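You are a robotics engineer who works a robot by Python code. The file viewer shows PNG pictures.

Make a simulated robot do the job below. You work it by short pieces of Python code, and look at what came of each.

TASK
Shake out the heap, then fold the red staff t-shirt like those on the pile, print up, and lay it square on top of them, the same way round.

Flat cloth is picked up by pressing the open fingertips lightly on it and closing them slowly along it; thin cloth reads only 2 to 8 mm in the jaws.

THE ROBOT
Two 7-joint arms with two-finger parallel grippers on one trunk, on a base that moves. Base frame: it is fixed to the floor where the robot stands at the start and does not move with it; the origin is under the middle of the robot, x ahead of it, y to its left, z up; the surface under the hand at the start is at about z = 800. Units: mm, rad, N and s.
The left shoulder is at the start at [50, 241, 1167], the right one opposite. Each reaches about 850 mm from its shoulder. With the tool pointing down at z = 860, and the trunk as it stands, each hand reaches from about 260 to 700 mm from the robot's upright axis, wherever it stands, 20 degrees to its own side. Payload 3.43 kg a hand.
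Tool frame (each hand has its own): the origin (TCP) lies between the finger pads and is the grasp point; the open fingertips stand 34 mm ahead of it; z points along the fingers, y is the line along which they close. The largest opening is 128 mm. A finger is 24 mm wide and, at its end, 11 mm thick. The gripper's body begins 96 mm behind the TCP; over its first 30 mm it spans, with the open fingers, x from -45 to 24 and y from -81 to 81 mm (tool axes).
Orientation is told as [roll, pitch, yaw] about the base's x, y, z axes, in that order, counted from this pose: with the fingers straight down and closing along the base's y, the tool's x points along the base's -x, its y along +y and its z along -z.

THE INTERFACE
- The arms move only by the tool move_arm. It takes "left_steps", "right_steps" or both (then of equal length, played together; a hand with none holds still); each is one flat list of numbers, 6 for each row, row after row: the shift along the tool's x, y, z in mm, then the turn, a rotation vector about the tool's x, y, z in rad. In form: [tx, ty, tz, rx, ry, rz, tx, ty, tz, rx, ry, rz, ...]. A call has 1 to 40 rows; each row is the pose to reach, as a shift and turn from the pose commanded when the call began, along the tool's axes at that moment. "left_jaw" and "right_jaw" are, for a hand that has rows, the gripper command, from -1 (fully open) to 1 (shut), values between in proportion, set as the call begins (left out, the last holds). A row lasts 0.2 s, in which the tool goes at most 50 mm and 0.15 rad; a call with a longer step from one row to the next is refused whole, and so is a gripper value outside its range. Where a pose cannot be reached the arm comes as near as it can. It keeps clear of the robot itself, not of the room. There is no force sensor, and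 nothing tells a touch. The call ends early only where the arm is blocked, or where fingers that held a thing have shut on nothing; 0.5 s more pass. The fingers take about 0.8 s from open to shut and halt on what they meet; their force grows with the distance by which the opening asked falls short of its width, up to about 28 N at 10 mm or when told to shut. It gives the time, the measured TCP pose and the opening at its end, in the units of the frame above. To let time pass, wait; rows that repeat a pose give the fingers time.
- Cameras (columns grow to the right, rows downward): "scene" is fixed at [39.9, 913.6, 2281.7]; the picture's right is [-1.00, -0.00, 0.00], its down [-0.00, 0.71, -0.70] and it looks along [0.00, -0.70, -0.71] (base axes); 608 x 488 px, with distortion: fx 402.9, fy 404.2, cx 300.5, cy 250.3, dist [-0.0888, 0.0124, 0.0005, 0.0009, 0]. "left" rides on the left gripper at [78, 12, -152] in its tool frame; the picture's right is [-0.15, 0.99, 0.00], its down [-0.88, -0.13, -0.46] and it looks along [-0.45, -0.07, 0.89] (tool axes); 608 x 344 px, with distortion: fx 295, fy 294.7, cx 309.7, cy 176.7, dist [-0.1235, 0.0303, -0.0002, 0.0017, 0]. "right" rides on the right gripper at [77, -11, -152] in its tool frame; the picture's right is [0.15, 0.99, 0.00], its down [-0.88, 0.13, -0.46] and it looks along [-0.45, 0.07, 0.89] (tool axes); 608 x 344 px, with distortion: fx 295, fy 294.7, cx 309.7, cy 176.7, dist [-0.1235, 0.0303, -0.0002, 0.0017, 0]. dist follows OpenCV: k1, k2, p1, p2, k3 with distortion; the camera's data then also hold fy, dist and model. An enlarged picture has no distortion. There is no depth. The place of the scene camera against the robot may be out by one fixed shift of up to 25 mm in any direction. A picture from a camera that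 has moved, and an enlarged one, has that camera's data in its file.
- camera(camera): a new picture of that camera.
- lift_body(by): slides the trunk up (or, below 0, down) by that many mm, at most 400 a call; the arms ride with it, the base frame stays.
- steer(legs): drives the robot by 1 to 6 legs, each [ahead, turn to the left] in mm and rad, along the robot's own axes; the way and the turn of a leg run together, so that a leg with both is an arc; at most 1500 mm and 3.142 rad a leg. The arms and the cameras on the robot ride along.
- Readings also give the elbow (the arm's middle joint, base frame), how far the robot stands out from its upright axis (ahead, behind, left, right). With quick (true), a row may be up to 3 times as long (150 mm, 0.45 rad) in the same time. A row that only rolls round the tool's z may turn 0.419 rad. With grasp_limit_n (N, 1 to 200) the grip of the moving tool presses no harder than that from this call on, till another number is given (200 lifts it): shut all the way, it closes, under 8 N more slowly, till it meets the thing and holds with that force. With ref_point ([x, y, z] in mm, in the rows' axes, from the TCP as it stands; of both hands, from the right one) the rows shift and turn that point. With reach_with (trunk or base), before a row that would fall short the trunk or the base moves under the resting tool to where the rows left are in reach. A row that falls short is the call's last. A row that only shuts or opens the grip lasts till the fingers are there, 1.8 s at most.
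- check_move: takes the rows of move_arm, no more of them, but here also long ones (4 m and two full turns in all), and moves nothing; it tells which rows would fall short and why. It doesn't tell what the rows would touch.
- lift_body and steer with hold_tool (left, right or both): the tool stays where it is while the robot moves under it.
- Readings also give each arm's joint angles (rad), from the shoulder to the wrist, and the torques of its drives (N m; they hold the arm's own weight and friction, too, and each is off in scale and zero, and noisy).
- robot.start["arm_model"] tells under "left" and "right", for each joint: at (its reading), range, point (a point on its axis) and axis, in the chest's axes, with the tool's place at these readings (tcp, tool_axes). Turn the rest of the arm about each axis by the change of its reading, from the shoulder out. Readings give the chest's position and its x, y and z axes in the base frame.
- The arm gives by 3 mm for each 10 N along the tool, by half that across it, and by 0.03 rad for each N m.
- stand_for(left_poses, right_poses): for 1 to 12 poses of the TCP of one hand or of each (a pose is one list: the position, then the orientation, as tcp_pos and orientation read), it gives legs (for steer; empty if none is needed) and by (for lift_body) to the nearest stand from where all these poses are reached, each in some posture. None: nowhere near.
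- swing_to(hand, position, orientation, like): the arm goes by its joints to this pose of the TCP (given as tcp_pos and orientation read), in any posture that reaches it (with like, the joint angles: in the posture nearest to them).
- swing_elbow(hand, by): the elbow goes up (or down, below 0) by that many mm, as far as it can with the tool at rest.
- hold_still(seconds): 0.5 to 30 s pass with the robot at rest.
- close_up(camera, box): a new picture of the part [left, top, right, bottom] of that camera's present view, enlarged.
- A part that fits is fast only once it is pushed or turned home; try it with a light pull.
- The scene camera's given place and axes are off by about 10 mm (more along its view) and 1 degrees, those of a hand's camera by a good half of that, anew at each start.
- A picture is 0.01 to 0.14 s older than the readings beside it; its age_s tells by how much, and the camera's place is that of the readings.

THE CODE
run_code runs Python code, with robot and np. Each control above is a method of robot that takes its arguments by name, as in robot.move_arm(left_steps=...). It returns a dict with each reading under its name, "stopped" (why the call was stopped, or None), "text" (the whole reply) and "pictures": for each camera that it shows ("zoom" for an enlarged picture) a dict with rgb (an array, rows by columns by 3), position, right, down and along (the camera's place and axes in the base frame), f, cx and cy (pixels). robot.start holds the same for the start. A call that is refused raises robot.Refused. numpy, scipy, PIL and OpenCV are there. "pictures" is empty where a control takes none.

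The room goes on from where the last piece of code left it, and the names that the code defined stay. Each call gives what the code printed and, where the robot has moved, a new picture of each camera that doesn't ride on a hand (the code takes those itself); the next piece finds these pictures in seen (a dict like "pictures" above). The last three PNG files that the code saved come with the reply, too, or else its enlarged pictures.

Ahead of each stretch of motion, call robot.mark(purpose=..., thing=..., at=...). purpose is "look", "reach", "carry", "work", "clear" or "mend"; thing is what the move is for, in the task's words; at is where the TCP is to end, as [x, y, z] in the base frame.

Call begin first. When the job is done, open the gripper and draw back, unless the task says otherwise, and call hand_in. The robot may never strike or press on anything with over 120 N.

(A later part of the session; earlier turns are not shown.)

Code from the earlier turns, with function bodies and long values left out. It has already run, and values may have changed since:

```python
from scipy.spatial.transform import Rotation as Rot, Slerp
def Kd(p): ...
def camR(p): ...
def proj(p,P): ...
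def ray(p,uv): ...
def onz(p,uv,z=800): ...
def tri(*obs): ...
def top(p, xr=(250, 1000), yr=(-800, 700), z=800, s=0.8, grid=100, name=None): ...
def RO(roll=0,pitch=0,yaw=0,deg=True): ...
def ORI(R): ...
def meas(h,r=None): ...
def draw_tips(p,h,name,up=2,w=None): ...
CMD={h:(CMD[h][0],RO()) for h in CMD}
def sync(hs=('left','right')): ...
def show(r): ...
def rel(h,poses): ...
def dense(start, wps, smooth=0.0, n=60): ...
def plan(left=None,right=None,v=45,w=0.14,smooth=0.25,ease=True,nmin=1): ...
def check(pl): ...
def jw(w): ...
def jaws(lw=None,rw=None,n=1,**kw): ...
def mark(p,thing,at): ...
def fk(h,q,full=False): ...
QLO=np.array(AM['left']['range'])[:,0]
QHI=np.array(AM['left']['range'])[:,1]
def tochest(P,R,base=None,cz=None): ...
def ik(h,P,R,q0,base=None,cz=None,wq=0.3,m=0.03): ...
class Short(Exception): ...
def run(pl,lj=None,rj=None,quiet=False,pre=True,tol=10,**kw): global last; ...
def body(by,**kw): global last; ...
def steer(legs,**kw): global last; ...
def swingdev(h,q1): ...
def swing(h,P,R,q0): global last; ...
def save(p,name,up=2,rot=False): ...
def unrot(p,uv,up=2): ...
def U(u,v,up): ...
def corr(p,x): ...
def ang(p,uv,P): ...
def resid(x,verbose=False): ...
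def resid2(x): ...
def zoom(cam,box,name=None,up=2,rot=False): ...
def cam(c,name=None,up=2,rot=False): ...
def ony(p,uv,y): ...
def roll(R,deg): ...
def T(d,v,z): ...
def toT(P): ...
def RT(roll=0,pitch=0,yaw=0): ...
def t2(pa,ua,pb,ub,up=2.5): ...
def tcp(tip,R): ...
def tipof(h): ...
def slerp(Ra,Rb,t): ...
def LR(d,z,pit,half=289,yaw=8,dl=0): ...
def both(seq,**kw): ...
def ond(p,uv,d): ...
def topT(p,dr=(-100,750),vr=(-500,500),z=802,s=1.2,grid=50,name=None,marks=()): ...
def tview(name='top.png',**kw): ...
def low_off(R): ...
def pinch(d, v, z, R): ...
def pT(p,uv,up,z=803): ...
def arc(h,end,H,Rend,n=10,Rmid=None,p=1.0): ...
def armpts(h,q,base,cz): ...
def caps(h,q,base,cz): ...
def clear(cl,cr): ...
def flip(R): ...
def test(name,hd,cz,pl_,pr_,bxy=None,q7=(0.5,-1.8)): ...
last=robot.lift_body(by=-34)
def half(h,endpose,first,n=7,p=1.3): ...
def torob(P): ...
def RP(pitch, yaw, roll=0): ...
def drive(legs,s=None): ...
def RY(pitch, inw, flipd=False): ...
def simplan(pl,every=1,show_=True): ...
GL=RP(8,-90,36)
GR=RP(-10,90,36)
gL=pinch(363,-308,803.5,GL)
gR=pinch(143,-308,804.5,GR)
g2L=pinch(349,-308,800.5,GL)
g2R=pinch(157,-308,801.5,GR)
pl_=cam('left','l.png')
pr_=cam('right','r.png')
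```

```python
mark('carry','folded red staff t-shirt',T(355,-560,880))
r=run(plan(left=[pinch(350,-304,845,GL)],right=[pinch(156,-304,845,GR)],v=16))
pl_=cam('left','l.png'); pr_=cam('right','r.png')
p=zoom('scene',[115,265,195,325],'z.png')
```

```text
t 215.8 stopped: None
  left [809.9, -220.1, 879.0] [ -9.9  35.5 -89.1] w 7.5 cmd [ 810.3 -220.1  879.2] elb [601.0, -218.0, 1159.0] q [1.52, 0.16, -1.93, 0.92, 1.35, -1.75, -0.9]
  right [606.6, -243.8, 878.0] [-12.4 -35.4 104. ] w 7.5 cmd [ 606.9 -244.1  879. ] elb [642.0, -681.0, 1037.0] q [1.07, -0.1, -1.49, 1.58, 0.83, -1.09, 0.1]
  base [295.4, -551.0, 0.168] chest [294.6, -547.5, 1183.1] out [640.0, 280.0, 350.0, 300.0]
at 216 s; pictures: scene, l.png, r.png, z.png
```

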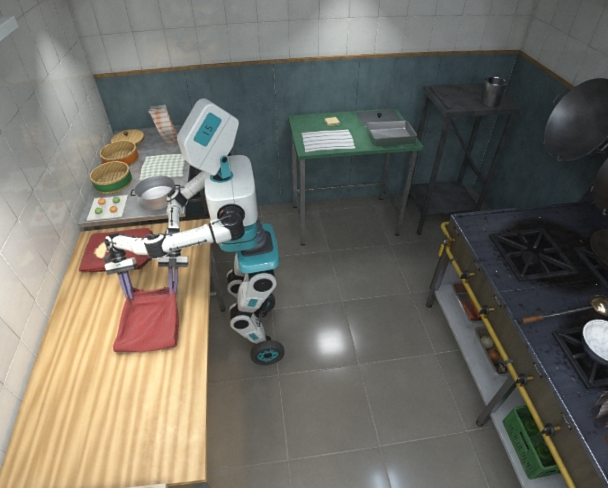

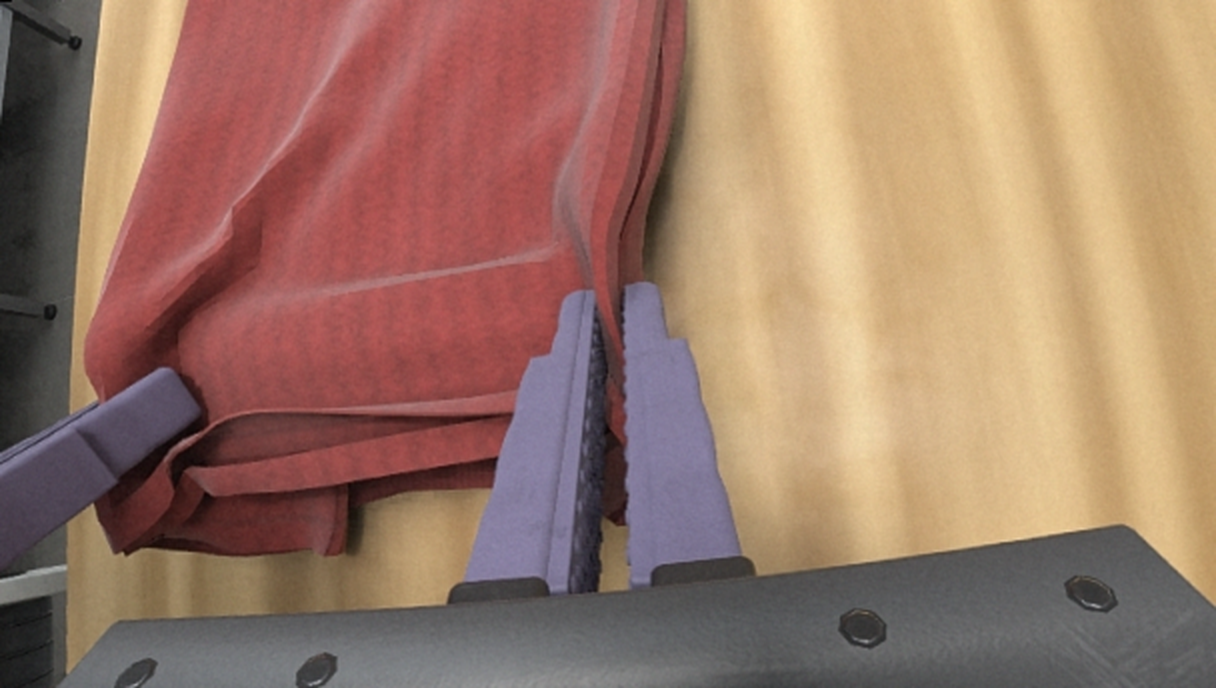

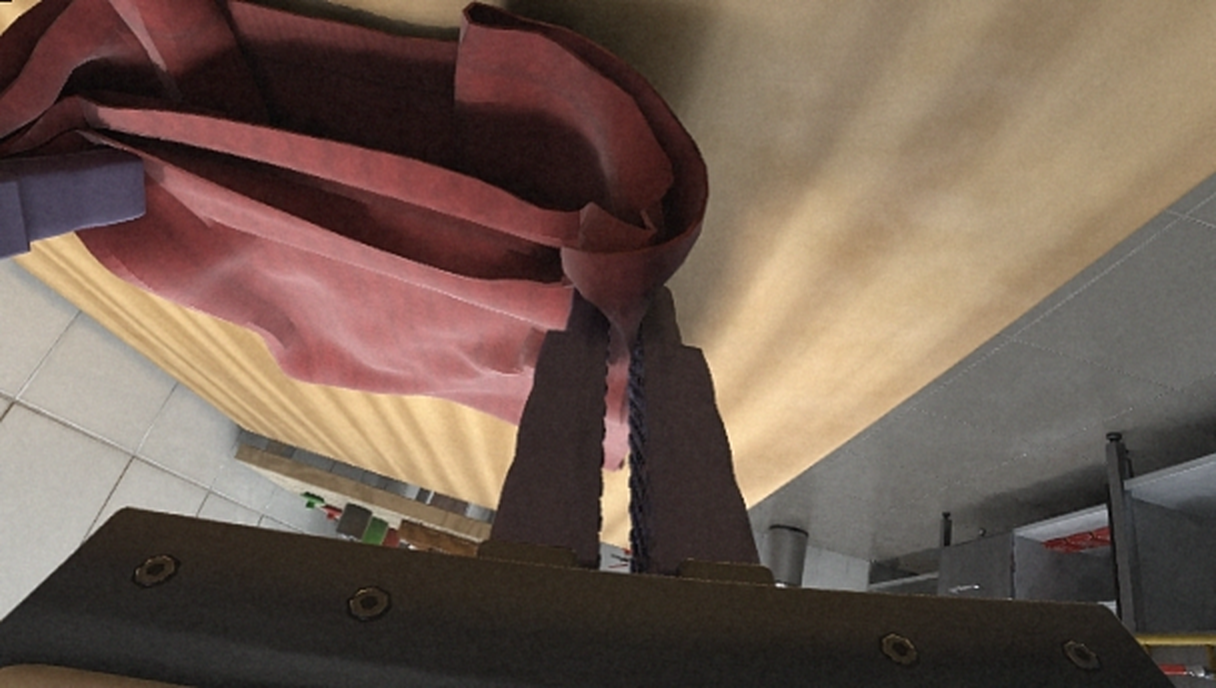

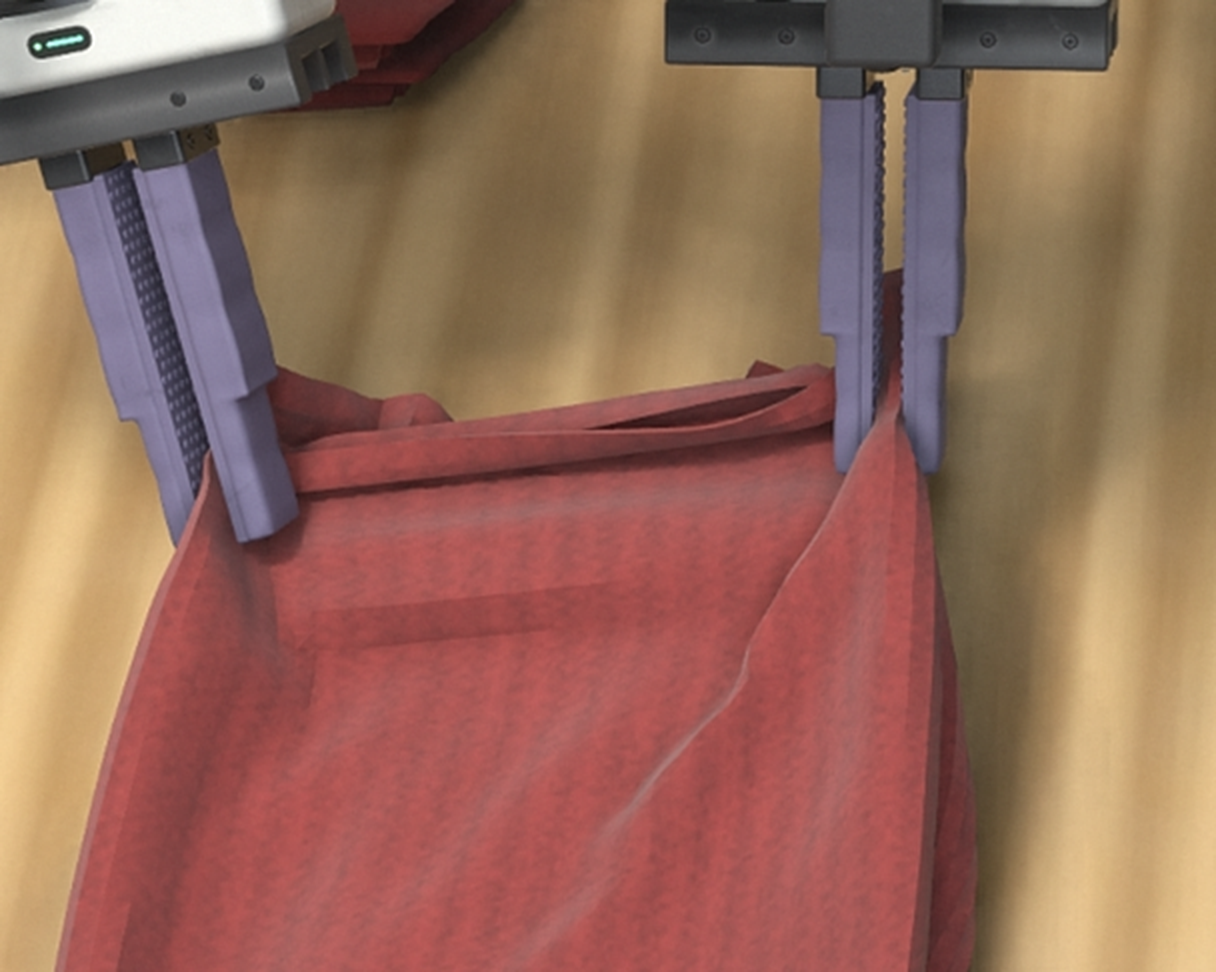

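```python
for nm,P in [('near sh',T(127,-333,803)),('near sh moved',T(150,-333,803)),('near edge',T(122,-280,803)),('near edge2',T(140,-280,803)),('near tip',T(186,-361,802)),('far tip',T(333,-368,802)),('far sh',T(382,-342,803)),('far sh moved',T(358,-342,803)),('neck',T(255,-336,802))]:
    print(nm,'L',np.round(np.array(proj(pl_,P))*2),'R',np.round(np.array(proj(pr_,P))*2))
zl=zoom('left',[20,170,340,300],'l.png'); zr=zoom('right',[0,0,400,200],'r.png')
```

```text
near sh L [212. 487.] R [760. 146.]
near sh moved L [247. 484.] R [688. 126.]
near edge L [204. 384.] R [730. 251.]
near edge2 L [230. 380.] R [685. 238.]
near tip L [311. 539.] R [583.  13.]
far tip L [620. 533.] R [ 112. -109.]
far sh L [736. 453.] R [ 36. -49.]
far sh moved L [674. 461.] R [ 98. -34.]
neck L [437. 472.] R [374.  39.]
at 216 s; pictures: l.png, r.png
```

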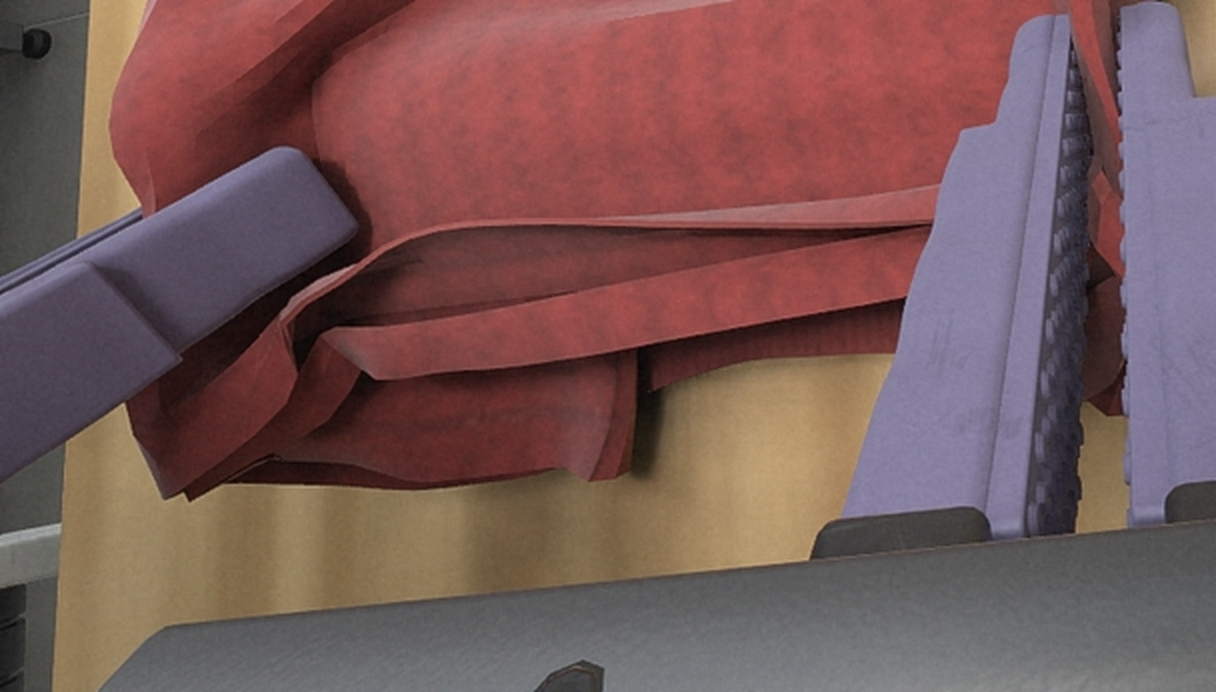

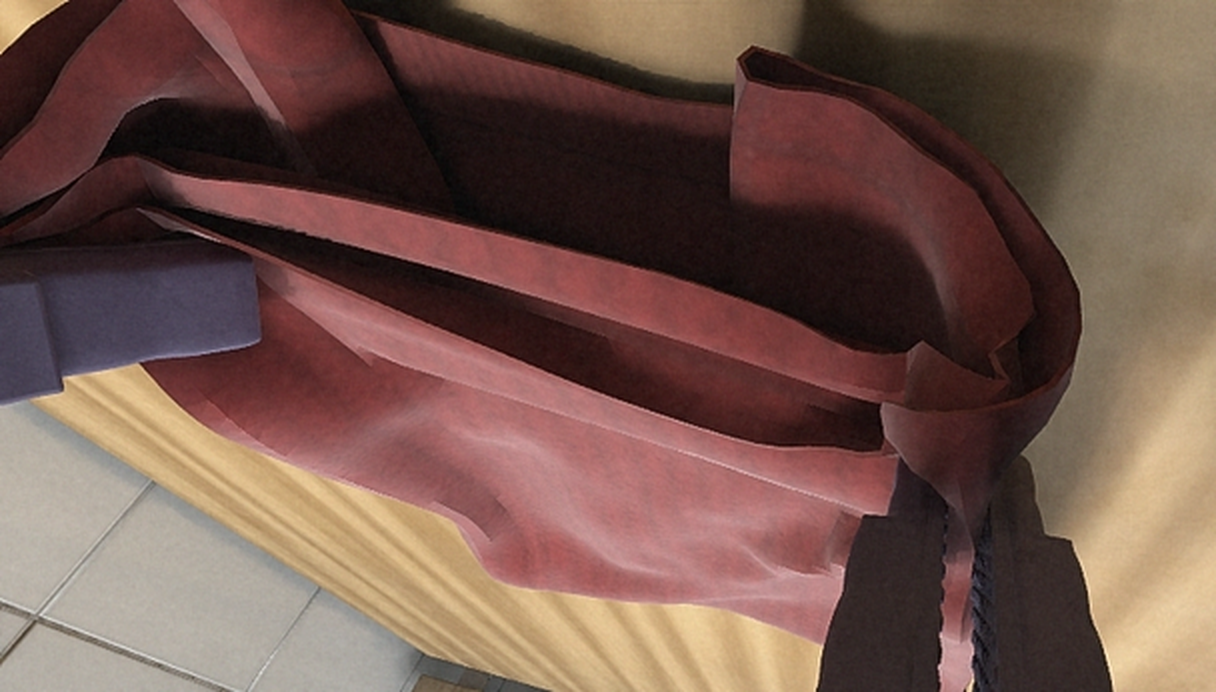

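```python
r=run(plan(left=[pinch(351,-285,905,GL)],right=[pinch(155,-285,905,GR)],v=20))
pl_=cam('left','l.png'); pr_=cam('right','r.png')
p=zoom('scene',[105,255,205,345],'z.png')
```

```text
t 217.4 stopped: None
  left [808.4, -201.7, 938.6] [ -9.9  35.5 -89.1] w 7.5 cmd [ 809.1 -201.1  939.2] elb [594.0, -195.0, 1196.0] q [1.63, 0.24, -1.91, 1.02, 1.39, -1.83, -0.93]
  right [603.1, -225.6, 937.6] [-12.4 -35.3 104. ] w 7.5 cmd [ 603.7 -225.3  939. ] elb [646.0, -656.0, 1067.0] q [1.16, -0.18, -1.4, 1.57, 0.91, -1.19, 0.11]
  base [295.4, -551.0, 0.168] chest [294.6, -547.5, 1185.0] out [640.0, 280.0, 370.0, 300.0]
at 218 s; pictures: scene, l.png, r.png, z.png
```

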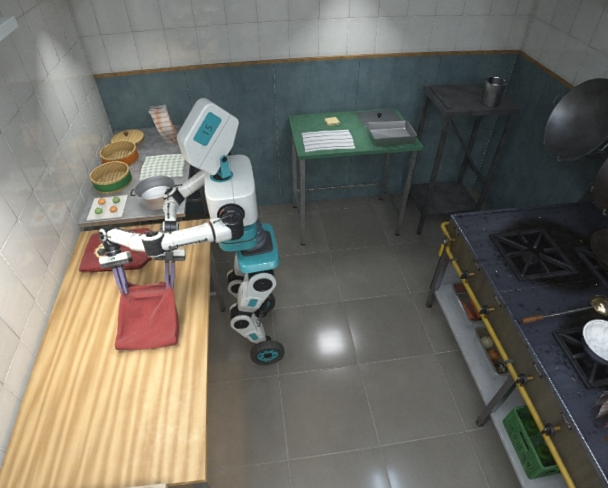

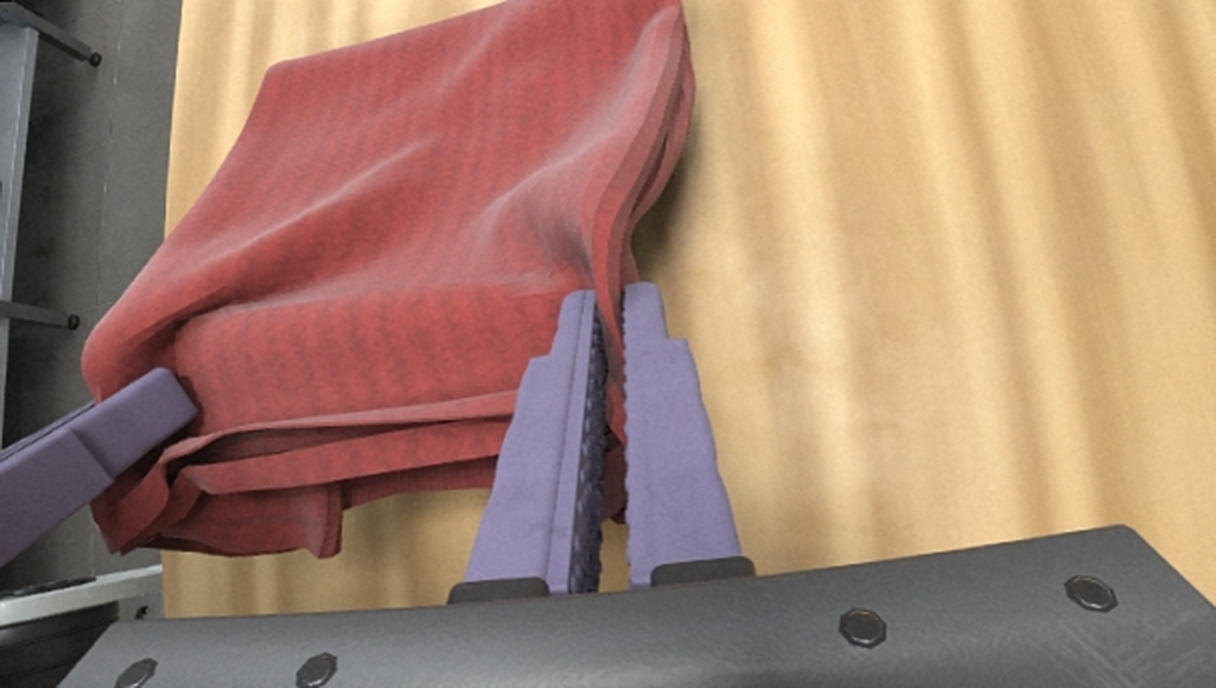

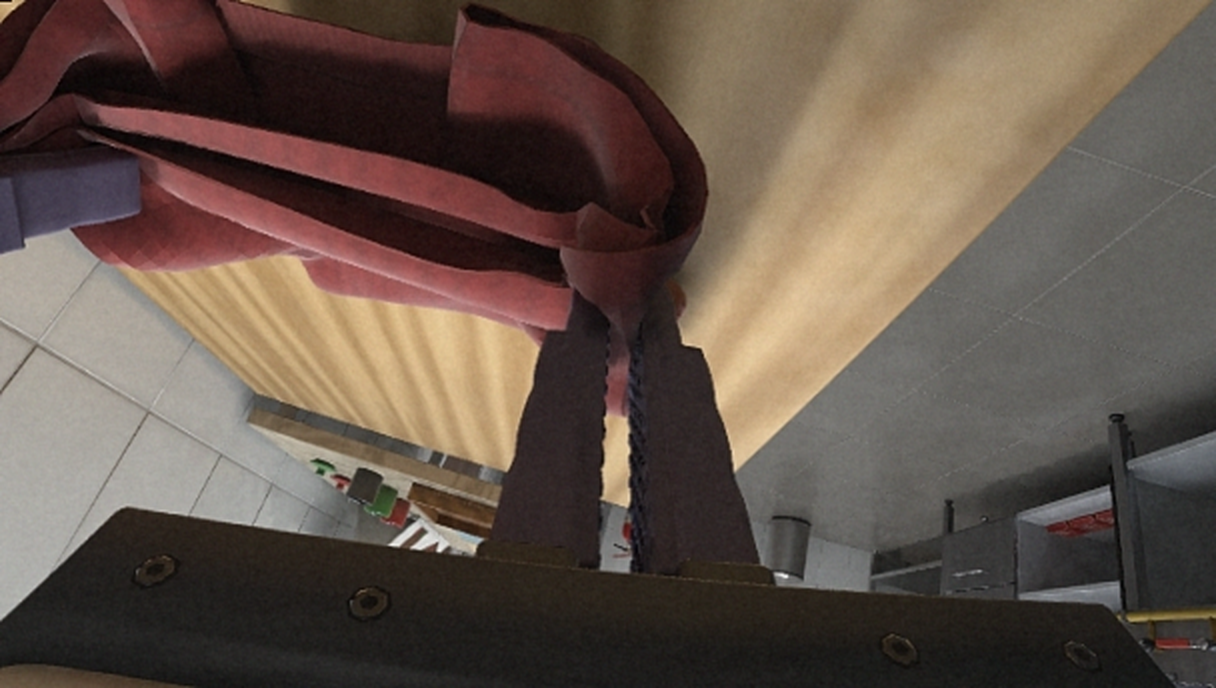

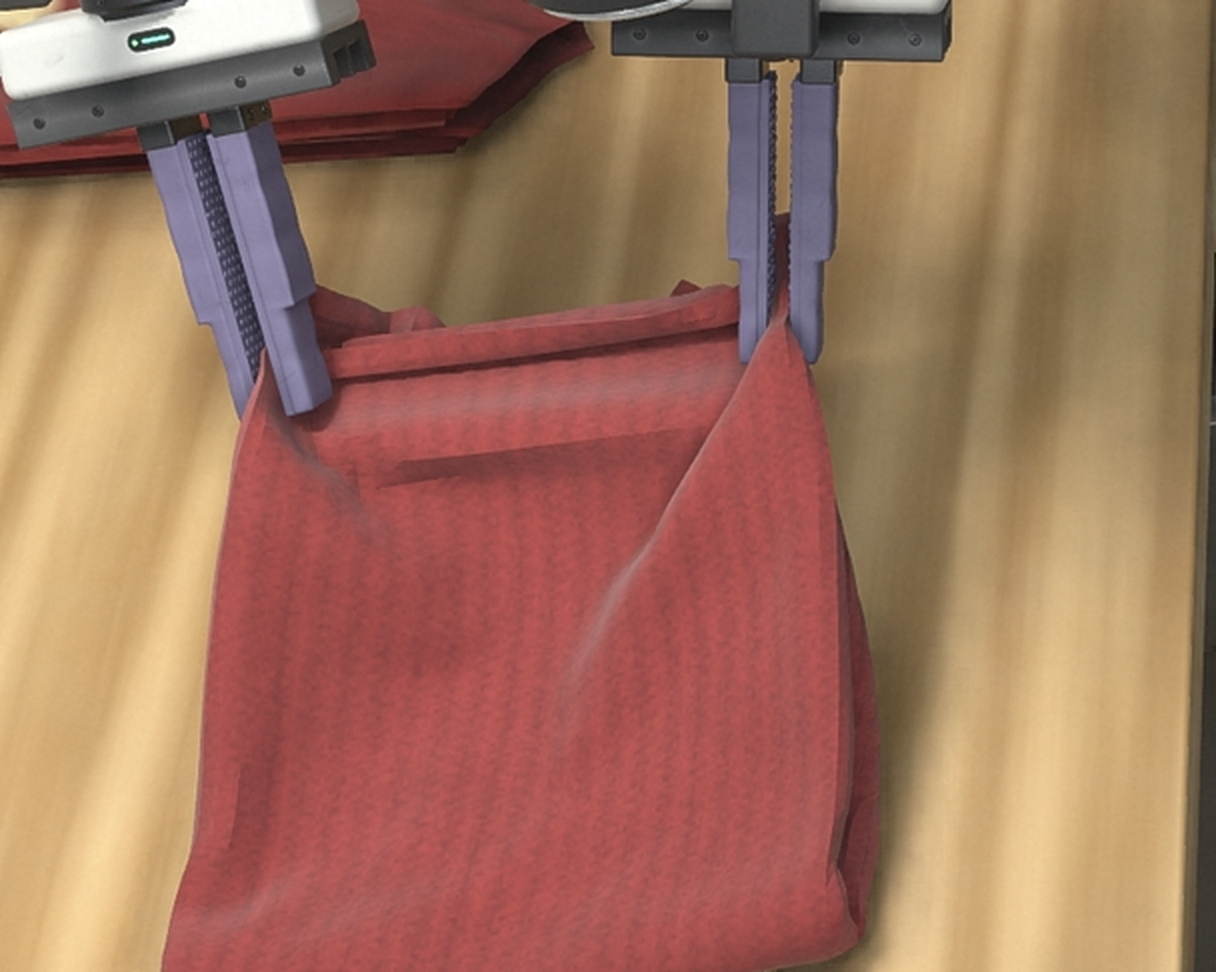

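```python
G={'left':GL,'right':GR}
KP={h:G[h].T@(T(0,0,800)-pinch(0,0,800,G[h])[0]) for h in G}
print(KP)
ud=T(1,0,0)-T(0,0,0)
def two(d,v,z,psi,dl,s=196,dz=0):
    out={}
    Rz=Rot.from_euler('z',psi,degrees=True).as_matrix()
    for h,sg in(('left',1),('right',-1)):
        R=Rz@Rot.from_rotvec(-np.radians(dl)*ud).as_matrix()@G[h]
        C=T(d,v,z+sg*dz)+sg*s/2*(Rz@ud)
        out[h]=(C-R@KP[h],R)
    return out
def plan2(ws,**kw): return plan(left=[w['left'] for w in ws],right=[w['right'] for w in ws],**kw)
w0=two(253,-285,905,0,0);print(w0['left'][0]-CMD['left'][0],w0['right'][0]-CMD['right'][0])
w=two(500,-655,1160,90,90);print(np.round(T(1,0,0)-T(0,0,0),2),w['left'][1][:,2].round(2),w['right'][1][:,2].round(2),toT(w['left'][0]),toT(w['right'][0]))
lift=[two(258,-270,990,0,0),two(268,-275,1070,3,3),two(290,-300,1135,12,12)]
carry=[two(330,-370,1160,35,30),two(400,-480,1165,62,55),two(490,-600,1165,83,80),two(570,-650,1160,90,98),two(625,-655,1150,90,108)]
pl=plan2(lift+carry,v=35,w=0.11)
simplan(pl,2)
```

```text
{'left': array([-12.,  -0.,  34.]), 'right': array([12.,  0., 34.])}
[ 0. -0.  0.] [-0.  0.  0.]
[1.  0.1 0. ] [ 0.8 -0.  -0.6] [ 0.8  0.2 -0.6] [ 465.8 -552.2 1170.3] [ 466.  -759.  1170.3]
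0 [ 1.7  0.3 -1.9  1.   1.4 -1.9 -0.9] [ 1.2 -0.2 -1.4  1.5  0.9 -1.2  0.1] [0.0, 0.0] (45, 1, 3)
2 [ 1.8  0.3 -1.9  1.   1.4 -1.9 -1. ] [ 1.3 -0.3 -1.3  1.5  1.  -1.3  0.1] [0.0, 0.0] (22, 1, 3)
4 [ 1.9  0.2 -1.9  0.8  1.5 -2.  -1.1] [ 1.5 -0.3 -1.1  1.4  1.2 -1.4 -0. ] [0.0, 0.0] (-3, 1, 3)
6 [ 2.  -0.1 -2.5  0.2  2.1 -2.  -1.5] [ 1.6 -0.3 -1.   1.2  1.3 -1.6 -0.2] [1.5, 0.0] (-64, 1, 2)
8 [ 2.  -0.  -2.5  0.2  2.3 -2.  -1.3] [ 1.7 -0.3 -1.   1.1  1.4 -1.8 -0.5] [19.1, 0.0] (-41, 1, 3)
10 [ 2.   0.  -2.5  0.2  2.4 -2.  -1.2] [ 1.8 -0.3 -1.   1.   1.5 -1.9 -0.8] [25.6, 0.0] (-16, 1, 3)
12 [ 2.   0.1 -2.3  0.1  2.3 -2.  -1. ] [ 1.8 -0.2 -1.   1.   1.5 -1.9 -1. ] [23.3, 0.0] (17, 1, 3)
14 [ 2.   0.1 -2.1  0.1  2.3 -1.9 -0.8] [ 1.8 -0.1 -1.1  1.1  1.4 -2.  -1.3] [9.7, 0.0] (40, 3, 3)
16 [ 2.   0.  -2.1  0.1  2.4 -1.9 -0.6] [ 1.8 -0.  -1.1  1.2  1.4 -2.  -1.5] [7.2, 0.0] (55, 3, 3)
18 [ 2.  -0.  -2.5  0.1  2.8 -1.7 -0.5] [ 1.8  0.1 -1.2  1.3  1.3 -1.9 -1.7] [27.0, 0.0] (69, 3, 3)
20 [ 2.  -0.1 -2.5  0.1  2.8 -1.6 -0.3] [ 1.8  0.3 -1.2  1.4  1.2 -1.8 -1.9] [46.4, 0.0] (75, 3, 3)
22 [ 2.  -0.2 -2.5  0.1  2.7 -1.4 -0.1] [ 1.7  0.5 -1.2  1.6  1.1 -1.6 -2.1] [62.2, 0.0] (75, 3, 3)
24 [ 1.9 -0.3 -2.5  0.1  2.6 -1.2  0.1] [ 1.7  0.6 -1.3  1.6  0.9 -1.3 -2.3] [67.9, 0.0] (67, 3, 3)
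26 [ 2.2 -0.1 -2.5  1.2  1.4 -0.4  1.5] [ 1.6  0.7 -1.3  1.5  0.8 -1.  -2.4] [0.0, 0.0] (53, 3, 3)
28 [ 2.1 -0.1 -2.5  1.   1.  -0.4  1.7] [ 1.5  0.6 -1.3  1.3  0.6 -0.8 -2.3] [0.0, 0.0] (53, 3, 3)
at 218 s; pictures: none, as the robot has not moved
```

```python
def score(w,q,cz):
    b=last['robot x, y, heading'];C=[];qs={};e=0;mm=9
    for h in ['left','right']:
        qs[h],ee=ik(h,*w[h],q[h],base=b,cz=cz);e=max(e,ee);C.append(caps(h,qs[h],b,cz))
        mm=min(mm,(qs[h]-QLO)[[1,5,6]].min()-0.05,(QHI-qs[h])[[3,5,6]].min(),qs[h][3]-0.4)
    return e,mm,clear(*C)[0],qs
q0={h:np.array(last[h+'_joint angles']) for h in G}
for z,cz in [(990,1200),(1070,1225),(1140,1225)]:
    res=[]
    for d,v in [(250,-300),(250,-360),(290,-360),(290,-420),(340,-420)]:
        for psi in [0,15,30,45,60]:
            for dl in [10,30,50,70]:
                e,mm,cl,qs=score(two(d,v,z,psi,dl),q0,cz)
                if e<0.5 and mm>0.08 and cl>25: res.append((d,v,psi,dl,round(mm,2),cl))
    print(z,res)
```

```text
990 [(250, -300, 60, 30, np.float64(0.12), 53), (250, -360, 30, 30, np.float64(0.18), 53), (250, -360, 45, 30, np.float64(0.2), 53), (250, -360, 60, 30, np.float64(0.23), 53), (250, -360, 60, 50, np.float64(0.19), 53), (290, -360, 15, 30, np.float64(0.09), 45), (290, -360, 30, 30, np.float64(0.16), 53), (290, -360, 45, 30, np.float64(0.18), 53), (290, -360, 60, 30, np.float64(0.21), 53), (290, -360, 60, 50, np.float64(0.2), 53), (290, -420, 15, 30, np.float64(0.16), 53), (290, -420, 30, 30, np.float64(0.16), 53), (290, -420, 30, 50, np.float64(0.12), 53), (290, -420, 45, 30, np.float64(0.18), 53), (290, -420, 45, 50, np.float64(0.15), 53), (290, -420, 60, 30, np.float64(0.22), 53), (290, -420, 60, 50, np.float64(0.22), 53), (290, -420, 60, 70, np.float64(0.15), 53), (340, -420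, 30, 50, np.float64(0.13), 53), (340, -420, 45, 50, np.float64(0.18), 53), (340, -420, 60, 30, np.float64(0.18), 53), (340, -420, 60, 50, np.float64(0.26), 53), (340, -420, 60, 70, np.float64(0.23), 53)]
1070 [(250, -360, 45, 30, np.float64(0.09), 53), (250, -360, 60, 30, np.float64(0.12), 53), (250, -360, 60, 50, np.float64(0.13), 53), (290, -360, 60, 30, np.float64(0.1), 53), (290, -360, 60, 50, np.float64(0.15), 53), (290, -420, 45, 30, np.float64(0.09), 53), (290, -420, 45, 50, np.float64(0.08), 53), (290, -420, 60, 30, np.float64(0.12), 53), (290, -420, 60, 50, np.float64(0.13), 53), (340, -420, 30, 50, np.float64(0.08), 53), (340, -420, 45, 50, np.float64(0.12), 53), (340, -420, 60, 30, np.float64(0.08), 53), (340, -420, 60, 50, np.float64(0.19), 53), (340, -420, 60, 70, np.float64(0.15), 53)]
1140 []
at 218 s; pictures: none, as the robot has not moved
```

```python
for z,cz in [(1110,1225),(1148,1225)]:
    for d,v in [(300,-370),(380,-380),(420,-450),(480,-550),(560,-655)]:
        res=[]
        for psi in [45,60,75,90]:
            for dl in [45,60,75,90,105,120]:
                e,mm,cl,qs=score(two(d,v,z,psi,dl),q0,cz)
                if e<0.5 and mm>0.05 and cl>25: res.append((psi,dl,float(round(mm,2))))
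        print(z,d,v,res)
```

```text
1110 300 -370 [(45, 45, 0.1), (60, 45, 0.09), (60, 60, 0.07), (75, 45, 0.16), (75, 60, 0.18), (75, 75, 0.2), (75, 90, 0.14), (90, 45, 0.19), (90, 60, 0.3), (90, 75, 0.3), (90, 90, 0.11)]
1110 380 -380 [(60, 45, 0.17), (60, 60, 0.16), (60, 75, 0.1), (75, 45, 0.19), (75, 60, 0.28), (75, 75, 0.29), (75, 90, 0.23), (75, 105, 0.11), (90, 45, 0.22), (90, 60, 0.38), (90, 75, 0.45), (90, 90, 0.37), (90, 105, 0.26), (90, 120, 0.22)]
1110 420 -450 [(45, 60, 0.08), (45, 75, 0.05), (60, 60, 0.2), (60, 75, 0.21), (60, 90, 0.19), (60, 105, 0.12), (75, 45, 0.19), (75, 60, 0.31), (75, 75, 0.4), (75, 90, 0.44), (75, 105, 0.34), (75, 120, 0.21), (90, 45, 0.22), (90, 60, 0.4), (90, 75, 0.59), (90, 90, 0.48), (90, 105, 0.36), (90, 120, 0.36)]
1110 480 -550 [(45, 90, 0.12), (45, 105, 0.08), (60, 75, 0.33), (60, 90, 0.34), (60, 105, 0.27), (60, 120, 0.2), (75, 60, 0.37), (75, 75, 0.52), (75, 90, 0.59), (75, 105, 0.51), (75, 120, 0.34), (90, 60, 0.46), (90, 75, 0.61), (90, 90, 0.7), (90, 105, 0.6), (90, 120, 0.6)]
1110 560 -655 [(60, 90, 0.16), (60, 105, 0.49), (60, 120, 0.35), (75, 90, 0.54), (75, 105, 0.6), (75, 120, 0.58), (90, 75, 0.36), (90, 90, 0.5), (90, 105, 0.56), (90, 120, 0.55)]
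1148 300 -370 [(60, 45, 0.07), (75, 45, 0.07), (75, 60, 0.12), (75, 75, 0.15), (75, 90, 0.14), (90, 45, 0.12), (90, 60, 0.23), (90, 75, 0.34), (90, 90, 0.13)]
1148 380 -380 [(60, 45, 0.1), (60, 60, 0.13), (60, 75, 0.09), (75, 45, 0.14), (75, 60, 0.22), (75, 75, 0.28), (75, 90, 0.24), (75, 105, 0.14), (90, 45, 0.17), (90, 60, 0.32), (90, 75, 0.44), (90, 90, 0.4), (90, 105, 0.25), (90, 120, 0.23)]
1148 420 -450 [(60, 60, 0.14), (60, 75, 0.17), (60, 90, 0.16), (60, 105, 0.12), (75, 45, 0.14), (75, 60, 0.25), (75, 75, 0.34), (75, 90, 0.4), (75, 105, 0.35), (75, 120, 0.22), (90, 45, 0.17), (90, 60, 0.34), (90, 75, 0.52), (90, 90, 0.51), (90, 105, 0.36), (90, 120, 0.33)]
1148 480 -550 [(45, 90, 0.09), (45, 105, 0.06), (60, 75, 0.27), (60, 90, 0.3), (60, 105, 0.26), (60, 120, 0.16), (75, 60, 0.3), (75, 75, 0.45), (75, 90, 0.56), (75, 105, 0.52), (75, 120, 0.36), (90, 60, 0.37), (90, 75, 0.58), (90, 90, 0.65), (90, 105, 0.6), (90, 120, 0.56)]
1148 560 -655 [(60, 90, 0.11), (60, 105, 0.44), (60, 120, 0.35), (75, 90, 0.53), (75, 105, 0.61), (75, 120, 0.58), (90, 75, 0.32), (90, 90, 0.49), (90, 105, 0.53), (90, 120, 0.55)]
at 218 s; pictures: none, as the robot has not moved
```

```python
ws=[two(265,-305,990,18,14),two(295,-330,1048,45,36),two(335,-340,1108,70,58),two(385,-360,1152,86,76)]
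q={h:q0[h].copy() for h in G}
pl=plan2(ws,v=30,w=0.10)
for i in range(0,len(pl['left']),1):
    e,mm,cl,q=score({h:pl[h][i] for h in G},q,1222)
    print(i,round(e,1),round(mm,2),cl,q['left'].round(2).tolist(),q['right'].round(2).tolist())
```

```text
0 0.0 0.17 52 [1.58, 0.25, -1.9, 0.98, 1.39, -1.78, -0.92] [1.14, -0.18, -1.43, 1.52, 0.93, -1.16, 0.03]
1 0.0 0.15 51 [1.62, 0.28, -1.86, 0.95, 1.44, -1.81, -0.92] [1.21, -0.18, -1.39, 1.51, 1.05, -1.24, -0.08]
2 0.0 0.12 48 [1.64, 0.31, -1.82, 0.91, 1.48, -1.83, -0.91] [1.27, -0.19, -1.35, 1.48, 1.15, -1.32, -0.19]
3 0.0 0.1 47 [1.67, 0.33, -1.78, 0.87, 1.53, -1.86, -0.9] [1.33, -0.2, -1.31, 1.45, 1.24, -1.4, -0.3]
4 0.0 0.09 49 [1.69, 0.36, -1.75, 0.85, 1.57, -1.87, -0.87] [1.38, -0.21, -1.29, 1.41, 1.3, -1.46, -0.41]
5 0.0 0.1 49 [1.71, 0.41, -1.72, 0.86, 1.6, -1.86, -0.82] [1.43, -0.22, -1.28, 1.37, 1.34, -1.52, -0.51]
6 0.0 0.11 48 [1.72, 0.46, -1.68, 0.89, 1.63, -1.85, -0.76] [1.47, -0.23, -1.28, 1.33, 1.36, -1.57, -0.61]
7 0.0 0.11 48 [1.73, 0.51, -1.65, 0.92, 1.66, -1.83, -0.7] [1.51, -0.24, -1.28, 1.29, 1.39, -1.62, -0.71]
8 0.0 0.1 49 [1.74, 0.56, -1.62, 0.95, 1.69, -1.82, -0.63] [1.55, -0.25, -1.28, 1.26, 1.4, -1.66, -0.81]
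9 0.0 0.1 50 [1.75, 0.61, -1.59, 0.99, 1.72, -1.79, -0.56] [1.59, -0.25, -1.29, 1.23, 1.41, -1.7, -0.91]
10 0.0 0.09 51 [1.75, 0.68, -1.57, 1.05, 1.74, -1.76, -0.48] [1.63, -0.26, -1.3, 1.21, 1.41, -1.73, -1.01]
11 0.0 0.1 50 [1.76, 0.74, -1.54, 1.13, 1.76, -1.71, -0.39] [1.66, -0.26, -1.31, 1.2, 1.4, -1.74, -1.1]
12 0.0 0.1 48 [1.77, 0.81, -1.52, 1.22, 1.76, -1.66, -0.3] [1.69, -0.25, -1.33, 1.2, 1.38, -1.75, -1.19]
13 0.0 0.11 49 [1.77, 0.87, -1.5, 1.3, 1.76, -1.61, -0.21] [1.72, -0.24, -1.34, 1.21, 1.36, -1.75, -1.27]
14 0.0 0.12 50 [1.78, 0.93, -1.48, 1.37, 1.76, -1.55, -0.13] [1.75, -0.23, -1.36, 1.22, 1.34, -1.75, -1.36]
15 0.0 0.14 51 [1.78, 0.99, -1.47, 1.45, 1.74, -1.49, -0.03] [1.77, -0.21, -1.37, 1.24, 1.31, -1.74, -1.44]
16 0.0 0.17 52 [1.79, 1.04, -1.46, 1.53, 1.71, -1.43, 0.06] [1.79, -0.18, -1.39, 1.27, 1.28, -1.71, -1.52]
17 0.0 0.22 51 [1.79, 1.07, -1.45, 1.61, 1.66, -1.36, 0.17] [1.8, -0.14, -1.41, 1.32, 1.24, -1.68, -1.58]
18 0.0 0.26 51 [1.8, 1.1, -1.45, 1.69, 1.59, -1.3, 0.28] [1.82, -0.09, -1.43, 1.36, 1.19, -1.63, -1.65]
19 0.0 0.31 52 [1.8, 1.12, -1.44, 1.77, 1.51, -1.25, 0.41] [1.82, -0.04, -1.45, 1.4, 1.15, -1.58, -1.72]
20 0.0 0.33 53 [1.8, 1.13, -1.44, 1.8, 1.47, -1.22, 0.47] [1.83, -0.02, -1.46, 1.42, 1.12, -1.56, -1.75]
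at 218 s; pictures: none, as the robot has not moved
```

```python
body(36)
pl=plan2(ws,v=30,w=0.10)
r=run(pl)
pl_=cam('left','l.png'); pr_=cam('right','r.png')
p=zoom('scene',[70,190,210,330],'z.png')
```

```text
t 219.2 stopped: None
  left [808.6, -201.6, 974.0] [-10.   35.5 -89.1] w 7.5 cmd [ 808.6 -201.6  974. ] elb [594.0, -195.0, 1231.0] q [1.64, 0.24, -1.92, 1.02, 1.4, -1.83, -0.93]
  right [603.3, -225.5, 973.4] [-12.4 -35.4 104. ] w 7.5 cmd [ 603.3 -225.5  973.4] elb [648.0, -656.0, 1104.0] q [1.18, -0.18, -1.41, 1.57, 0.92, -1.19, 0.12]
  base [295.5, -551.0, 0.168] chest [294.7, -547.5, 1217.3] out [640.0, 280.0, 370.0, 300.0]
t 224.1 stopped: None
  left [811.1, -161.4, 1170.9] [ -2.7 -40.2  -3.5] w 6.9 cmd [ 810.1 -160.8 1170.3] elb [404.0, -11.0, 1260.0] q [1.83, 1.11, -1.47, 1.79, 1.48, -1.22, 0.47]
  right [820.6, -366.7, 1170.3] [  -2.7   40.  -169.5] w 7.2 cmd [ 820.1 -367.3 1170.2] elb [674.1, -702.0, 1303.0] q [1.84, -0.01, -1.46, 1.42, 1.14, -1.56, -1.75]
  base [295.4, -551.0, 0.168] chest [294.8, -547.6, 1218.5] out [610.0, 280.0, 570.0, 290.0]
at 227 s; pictures: scene, l.png, r.png, z.png
```

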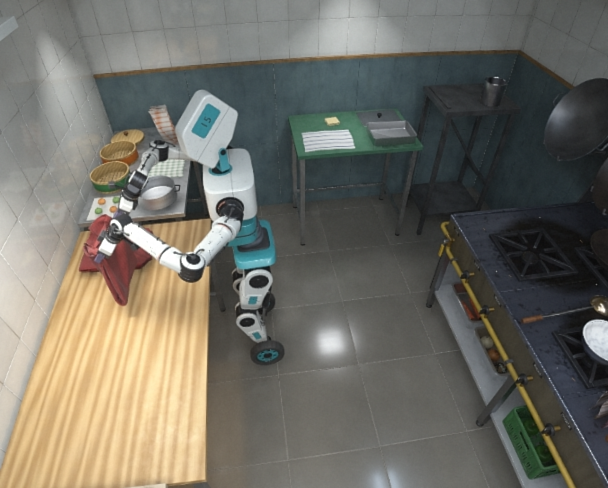

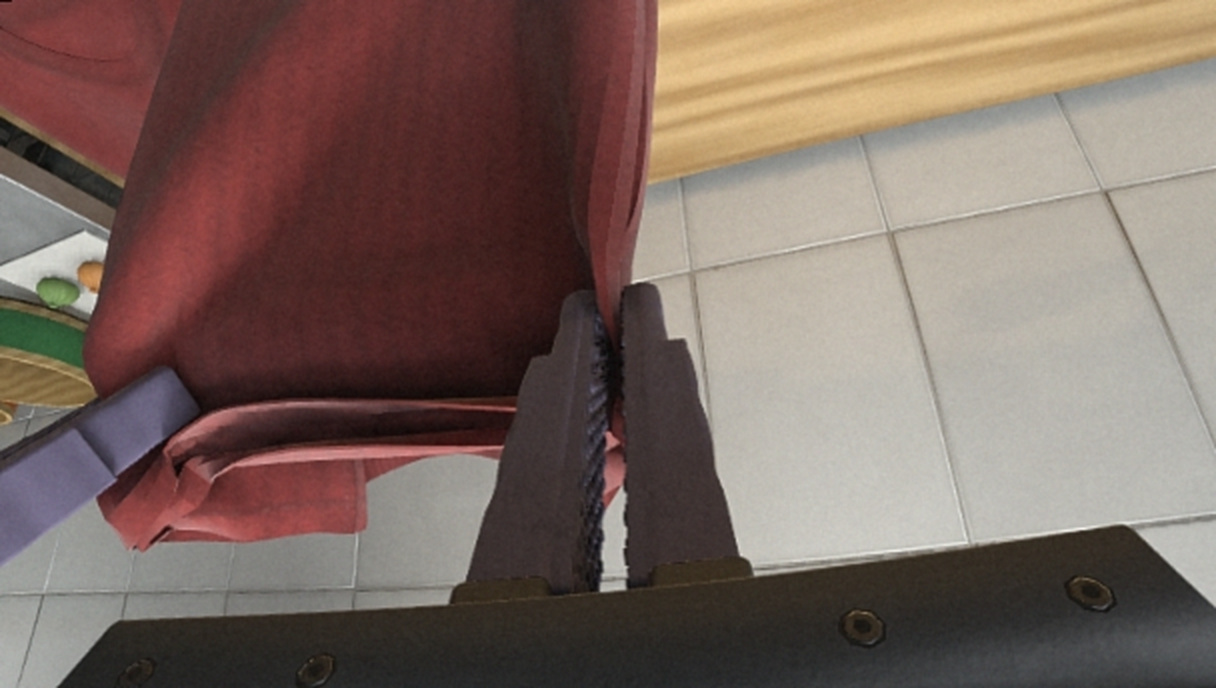

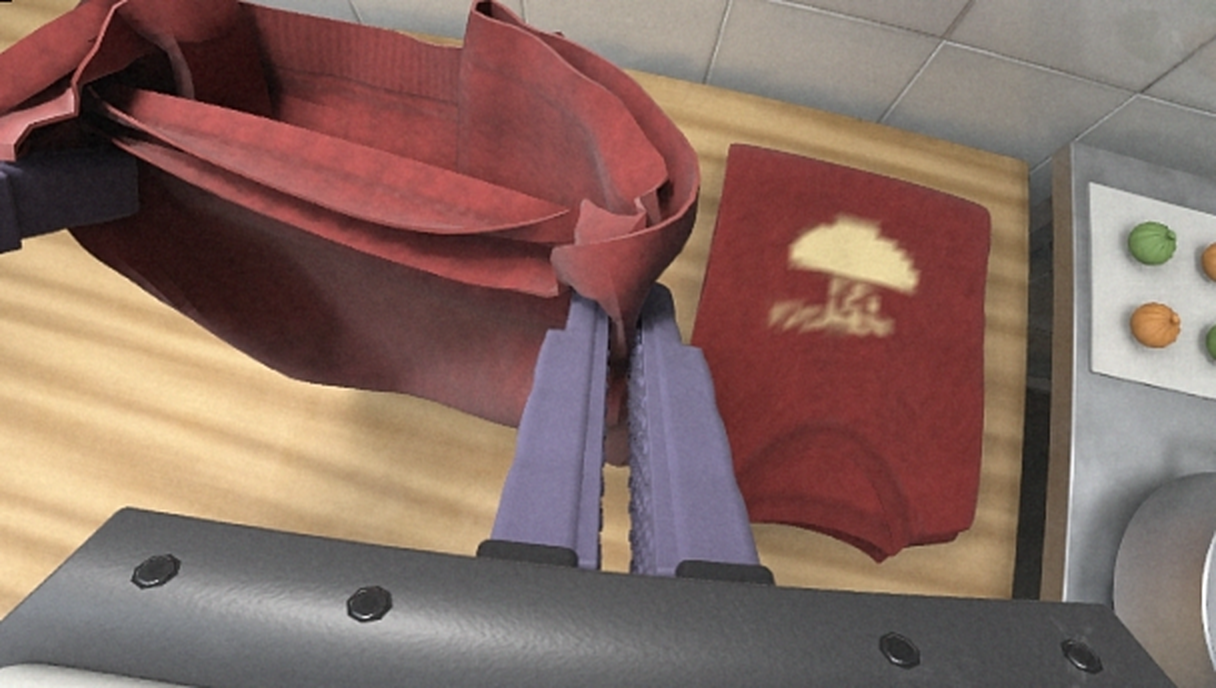

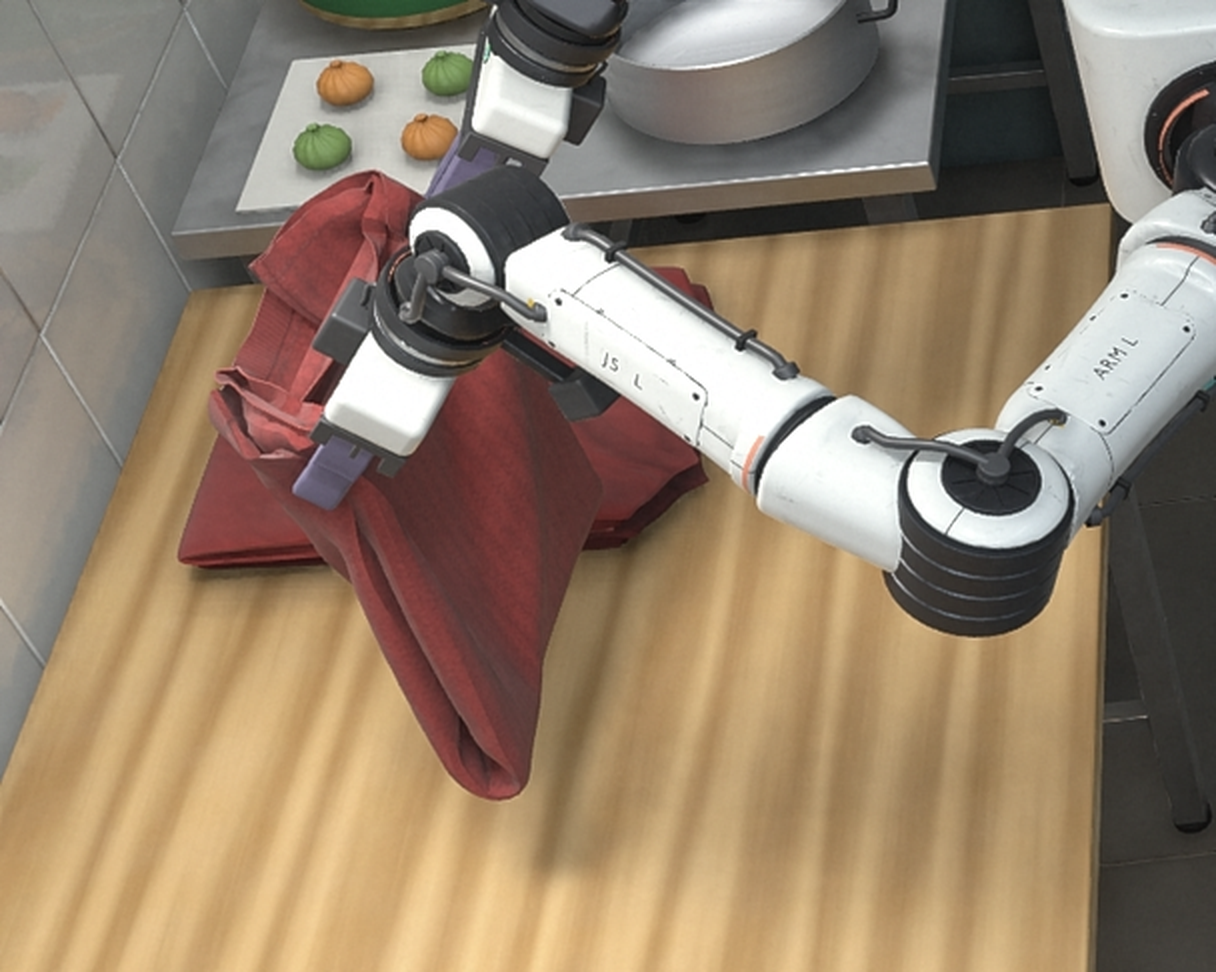

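```python
X,e=tri((p,U(495,790,2)),(pr_,U(295,378,2)));print(np.round(toT(X)),e)
for z in [835,850,865,880]:
    print(z,'scene',[np.round(pT(p,uv,2,z)).tolist() for uv in [(495,797),(528,770),(447,760),(543,660),(603,490)]],'right',[np.round(pT(pr_,uv,2,z)).tolist() for uv in [(295,378),(400,393),(515,427),(620,465)]])
print(toT(CMD['left'][0]+CMD['left'][1]@KP['left']),toT(CMD['right'][0]+CMD['right'][1]@KP['right']))
```

```text
[ 348. -220.  900.] [5.9, 5.9]
835 scene [[383.0, -267.0], [365.0, -287.0], [420.0, -303.0], [371.0, -383.0], [355.0, -542.0]] right [[347.0, -187.0], [354.0, -282.0], [347.0, -385.0], [334.0, -477.0]]
850 scene [[376.0, -255.0], [359.0, -275.0], [413.0, -291.0], [365.0, -370.0], [348.0, -527.0]] right [[346.0, -195.0], [353.0, -287.0], [346.0, -387.0], [333.0, -477.0]]
865 scene [[369.0, -243.0], [352.0, -262.0], [406.0, -278.0], [358.0, -356.0], [342.0, -512.0]] right [[345.0, -203.0], [352.0, -293.0], [345.0, -389.0], [333.0, -476.0]]
880 scene [[363.0, -231.0], [345.0, -250.0], [399.0, -265.0], [351.0, -343.0], [335.0, -497.0]] right [[344.0, -212.0], [350.0, -298.0], [344.0, -392.0], [332.0, -475.0]]
[ 391.8 -262.2 1152. ] [ 378.2 -457.8 1152. ]
at 227 s; pictures: none, as the robot has not moved
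```

```python
VC=-659
carry=[two(470,-500,1160,90,88),two(580,-630,1160,90,102),two(645,VC,1152,90,112),two(668,VC,1140,90,114)]
lay=[two(668,VC,1120,90,114),two(640,VC,1103,90,114),two(590,VC,1070,90,112),two(520,VC,1010,90,108),two(450,VC,945,90,104),two(400,VC,892,90,101),two(374,VC,862,90,100)]
pl=plan2(carry+lay,v=34,w=0.1,smooth=0.1)
q={h:np.array(last[h+'_joint angles']) for h in G}
for i in range(0,len(pl['left']),2):
    e,mm,cl,q=score({h:pl[h][i] for h in G},q,1218)
    print(i,np.round(toT(pl['left'][i][0])),round(e,1),round(mm,2),cl,q['left'].round(2).tolist(),q['right'].round(2).tolist())
P,R=lay[-1]['left'];print('cam',toT(P+R@np.array([78,12,-152])))
c=check(pl)
```

```text
0 [ 370. -271. 1170.] 0.0 0.38 53 [1.82, 1.09, -1.47, 1.8, 1.44, -1.2, 0.52] [1.83, 0.03, -1.46, 1.46, 1.11, -1.54, -1.76]
2 [ 400. -328. 1171.] 0.0 0.51 53 [1.8, 0.94, -1.49, 1.81, 1.27, -1.15, 0.73] [1.81, 0.22, -1.49, 1.59, 1.04, -1.45, -1.83]
4 [ 430. -385. 1171.] 0.0 0.63 53 [1.77, 0.77, -1.51, 1.76, 1.08, -1.13, 0.92] [1.78, 0.4, -1.52, 1.66, 0.96, -1.33, -1.92]
6 [ 470. -438. 1169.] 0.0 0.78 53 [1.73, 0.59, -1.54, 1.64, 0.91, -1.08, 1.03] [1.74, 0.53, -1.54, 1.66, 0.86, -1.18, -1.99]
8 [ 513. -489. 1165.] 0.0 0.75 53 [1.69, 0.4, -1.56, 1.45, 0.75, -1.01, 1.1] [1.7, 0.63, -1.57, 1.6, 0.76, -1.01, -2.06]
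10 [ 561. -535. 1159.] 0.0 0.56 53 [1.64, 0.2, -1.58, 1.18, 0.58, -0.88, 1.17] [1.63, 0.67, -1.58, 1.46, 0.63, -0.79, -2.08]
12 [ 621. -556. 1142.] 0.0 0.33 53 [1.55, -0.02, -1.62, 0.74, 0.35, -0.61, 1.27] [1.51, 0.59, -1.53, 1.19, 0.38, -0.55, -2.01]
14 [ 603. -556. 1097.] 0.0 0.39 53 [1.46, 0.04, -1.63, 0.88, 0.15, -0.68, 1.43] [1.37, 0.63, -1.47, 1.28, 0.16, -0.57, -1.88]
16 [ 546. -556. 1060.] 0.0 0.53 53 [1.41, 0.18, -1.64, 1.22, 0.09, -0.88, 1.5] [1.28, 0.75, -1.46, 1.54, 0.08, -0.71, -1.8]
18 [ 494. -556. 1017.] 0.0 0.6 53 [1.34, 0.25, -1.67, 1.43, 0.05, -1.02, 1.55] [1.19, 0.84, -1.47, 1.73, 0.01, -0.8, -1.73]
20 [ 444. -556.  973.] 0.0 0.64 53 [1.27, 0.29, -1.71, 1.59, -0.0, -1.13, 1.6] [1.09, 0.9, -1.49, 1.87, -0.08, -0.88, -1.66]
22 [ 395. -556.  927.] 0.0 0.55 53 [1.18, 0.32, -1.75, 1.69, -0.07, -1.22, 1.66] [0.97, 0.94, -1.53, 1.97, -0.19, -0.94, -1.58]
24 [ 349. -556.  878.] 0.0 0.51 53 [1.08, 0.32, -1.81, 1.74, -0.15, -1.28, 1.72] [0.85, 0.95, -1.57, 2.01, -0.32, -0.98, -1.5]
cam [ 171.  -520.8  863.3]
every row is in reach
at 227 s; pictures: scene
```

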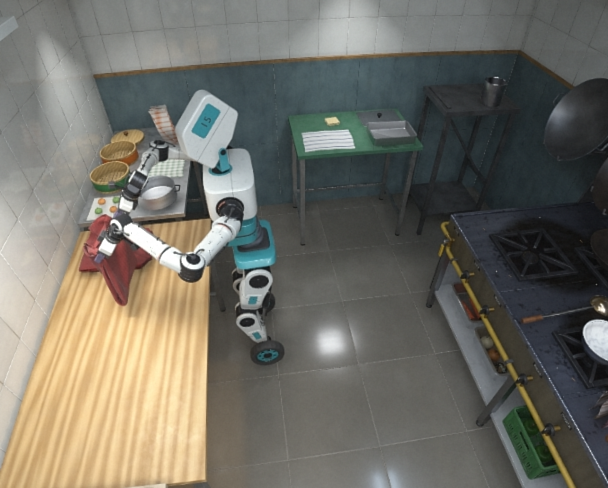

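```python
mark('carry','folded red staff t-shirt onto the pile',lay[-1]['left'][0])
r=run(plan2(carry,v=30,w=0.09))
pl_=cam('left','l.png'); pr_=cam('right','r.png')
p=zoom('scene',[30,160,170,290],'z.png')
```

```text
t 231.1 stopped: None
  left [1115.0, -428.1, 1137.0] [ 15.5 -77.4 -15.9] w 6.6 cmd [1114.5 -427.9 1135.5] elb [613.0, -298.0, 1202.0] q [1.52, -0.1, -1.6, 0.59, 0.32, -0.53, 1.25]
  right [1139.0, -633.0, 1136.2] [  19.    76.7 -145.5] w 7.2 cmd [1138.8 -633.2 1135.5] elb [678.0, -876.0, 1197.0] q [1.49, 0.56, -1.53, 1.11, 0.36, -0.5, -2.0]
  base [295.4, -551.0, 0.168] chest [294.8, -547.7, 1217.9] out [870.0, 280.0, 300.0, 450.0]
at 232 s; pictures: scene, l.png, r.png, z.png
```

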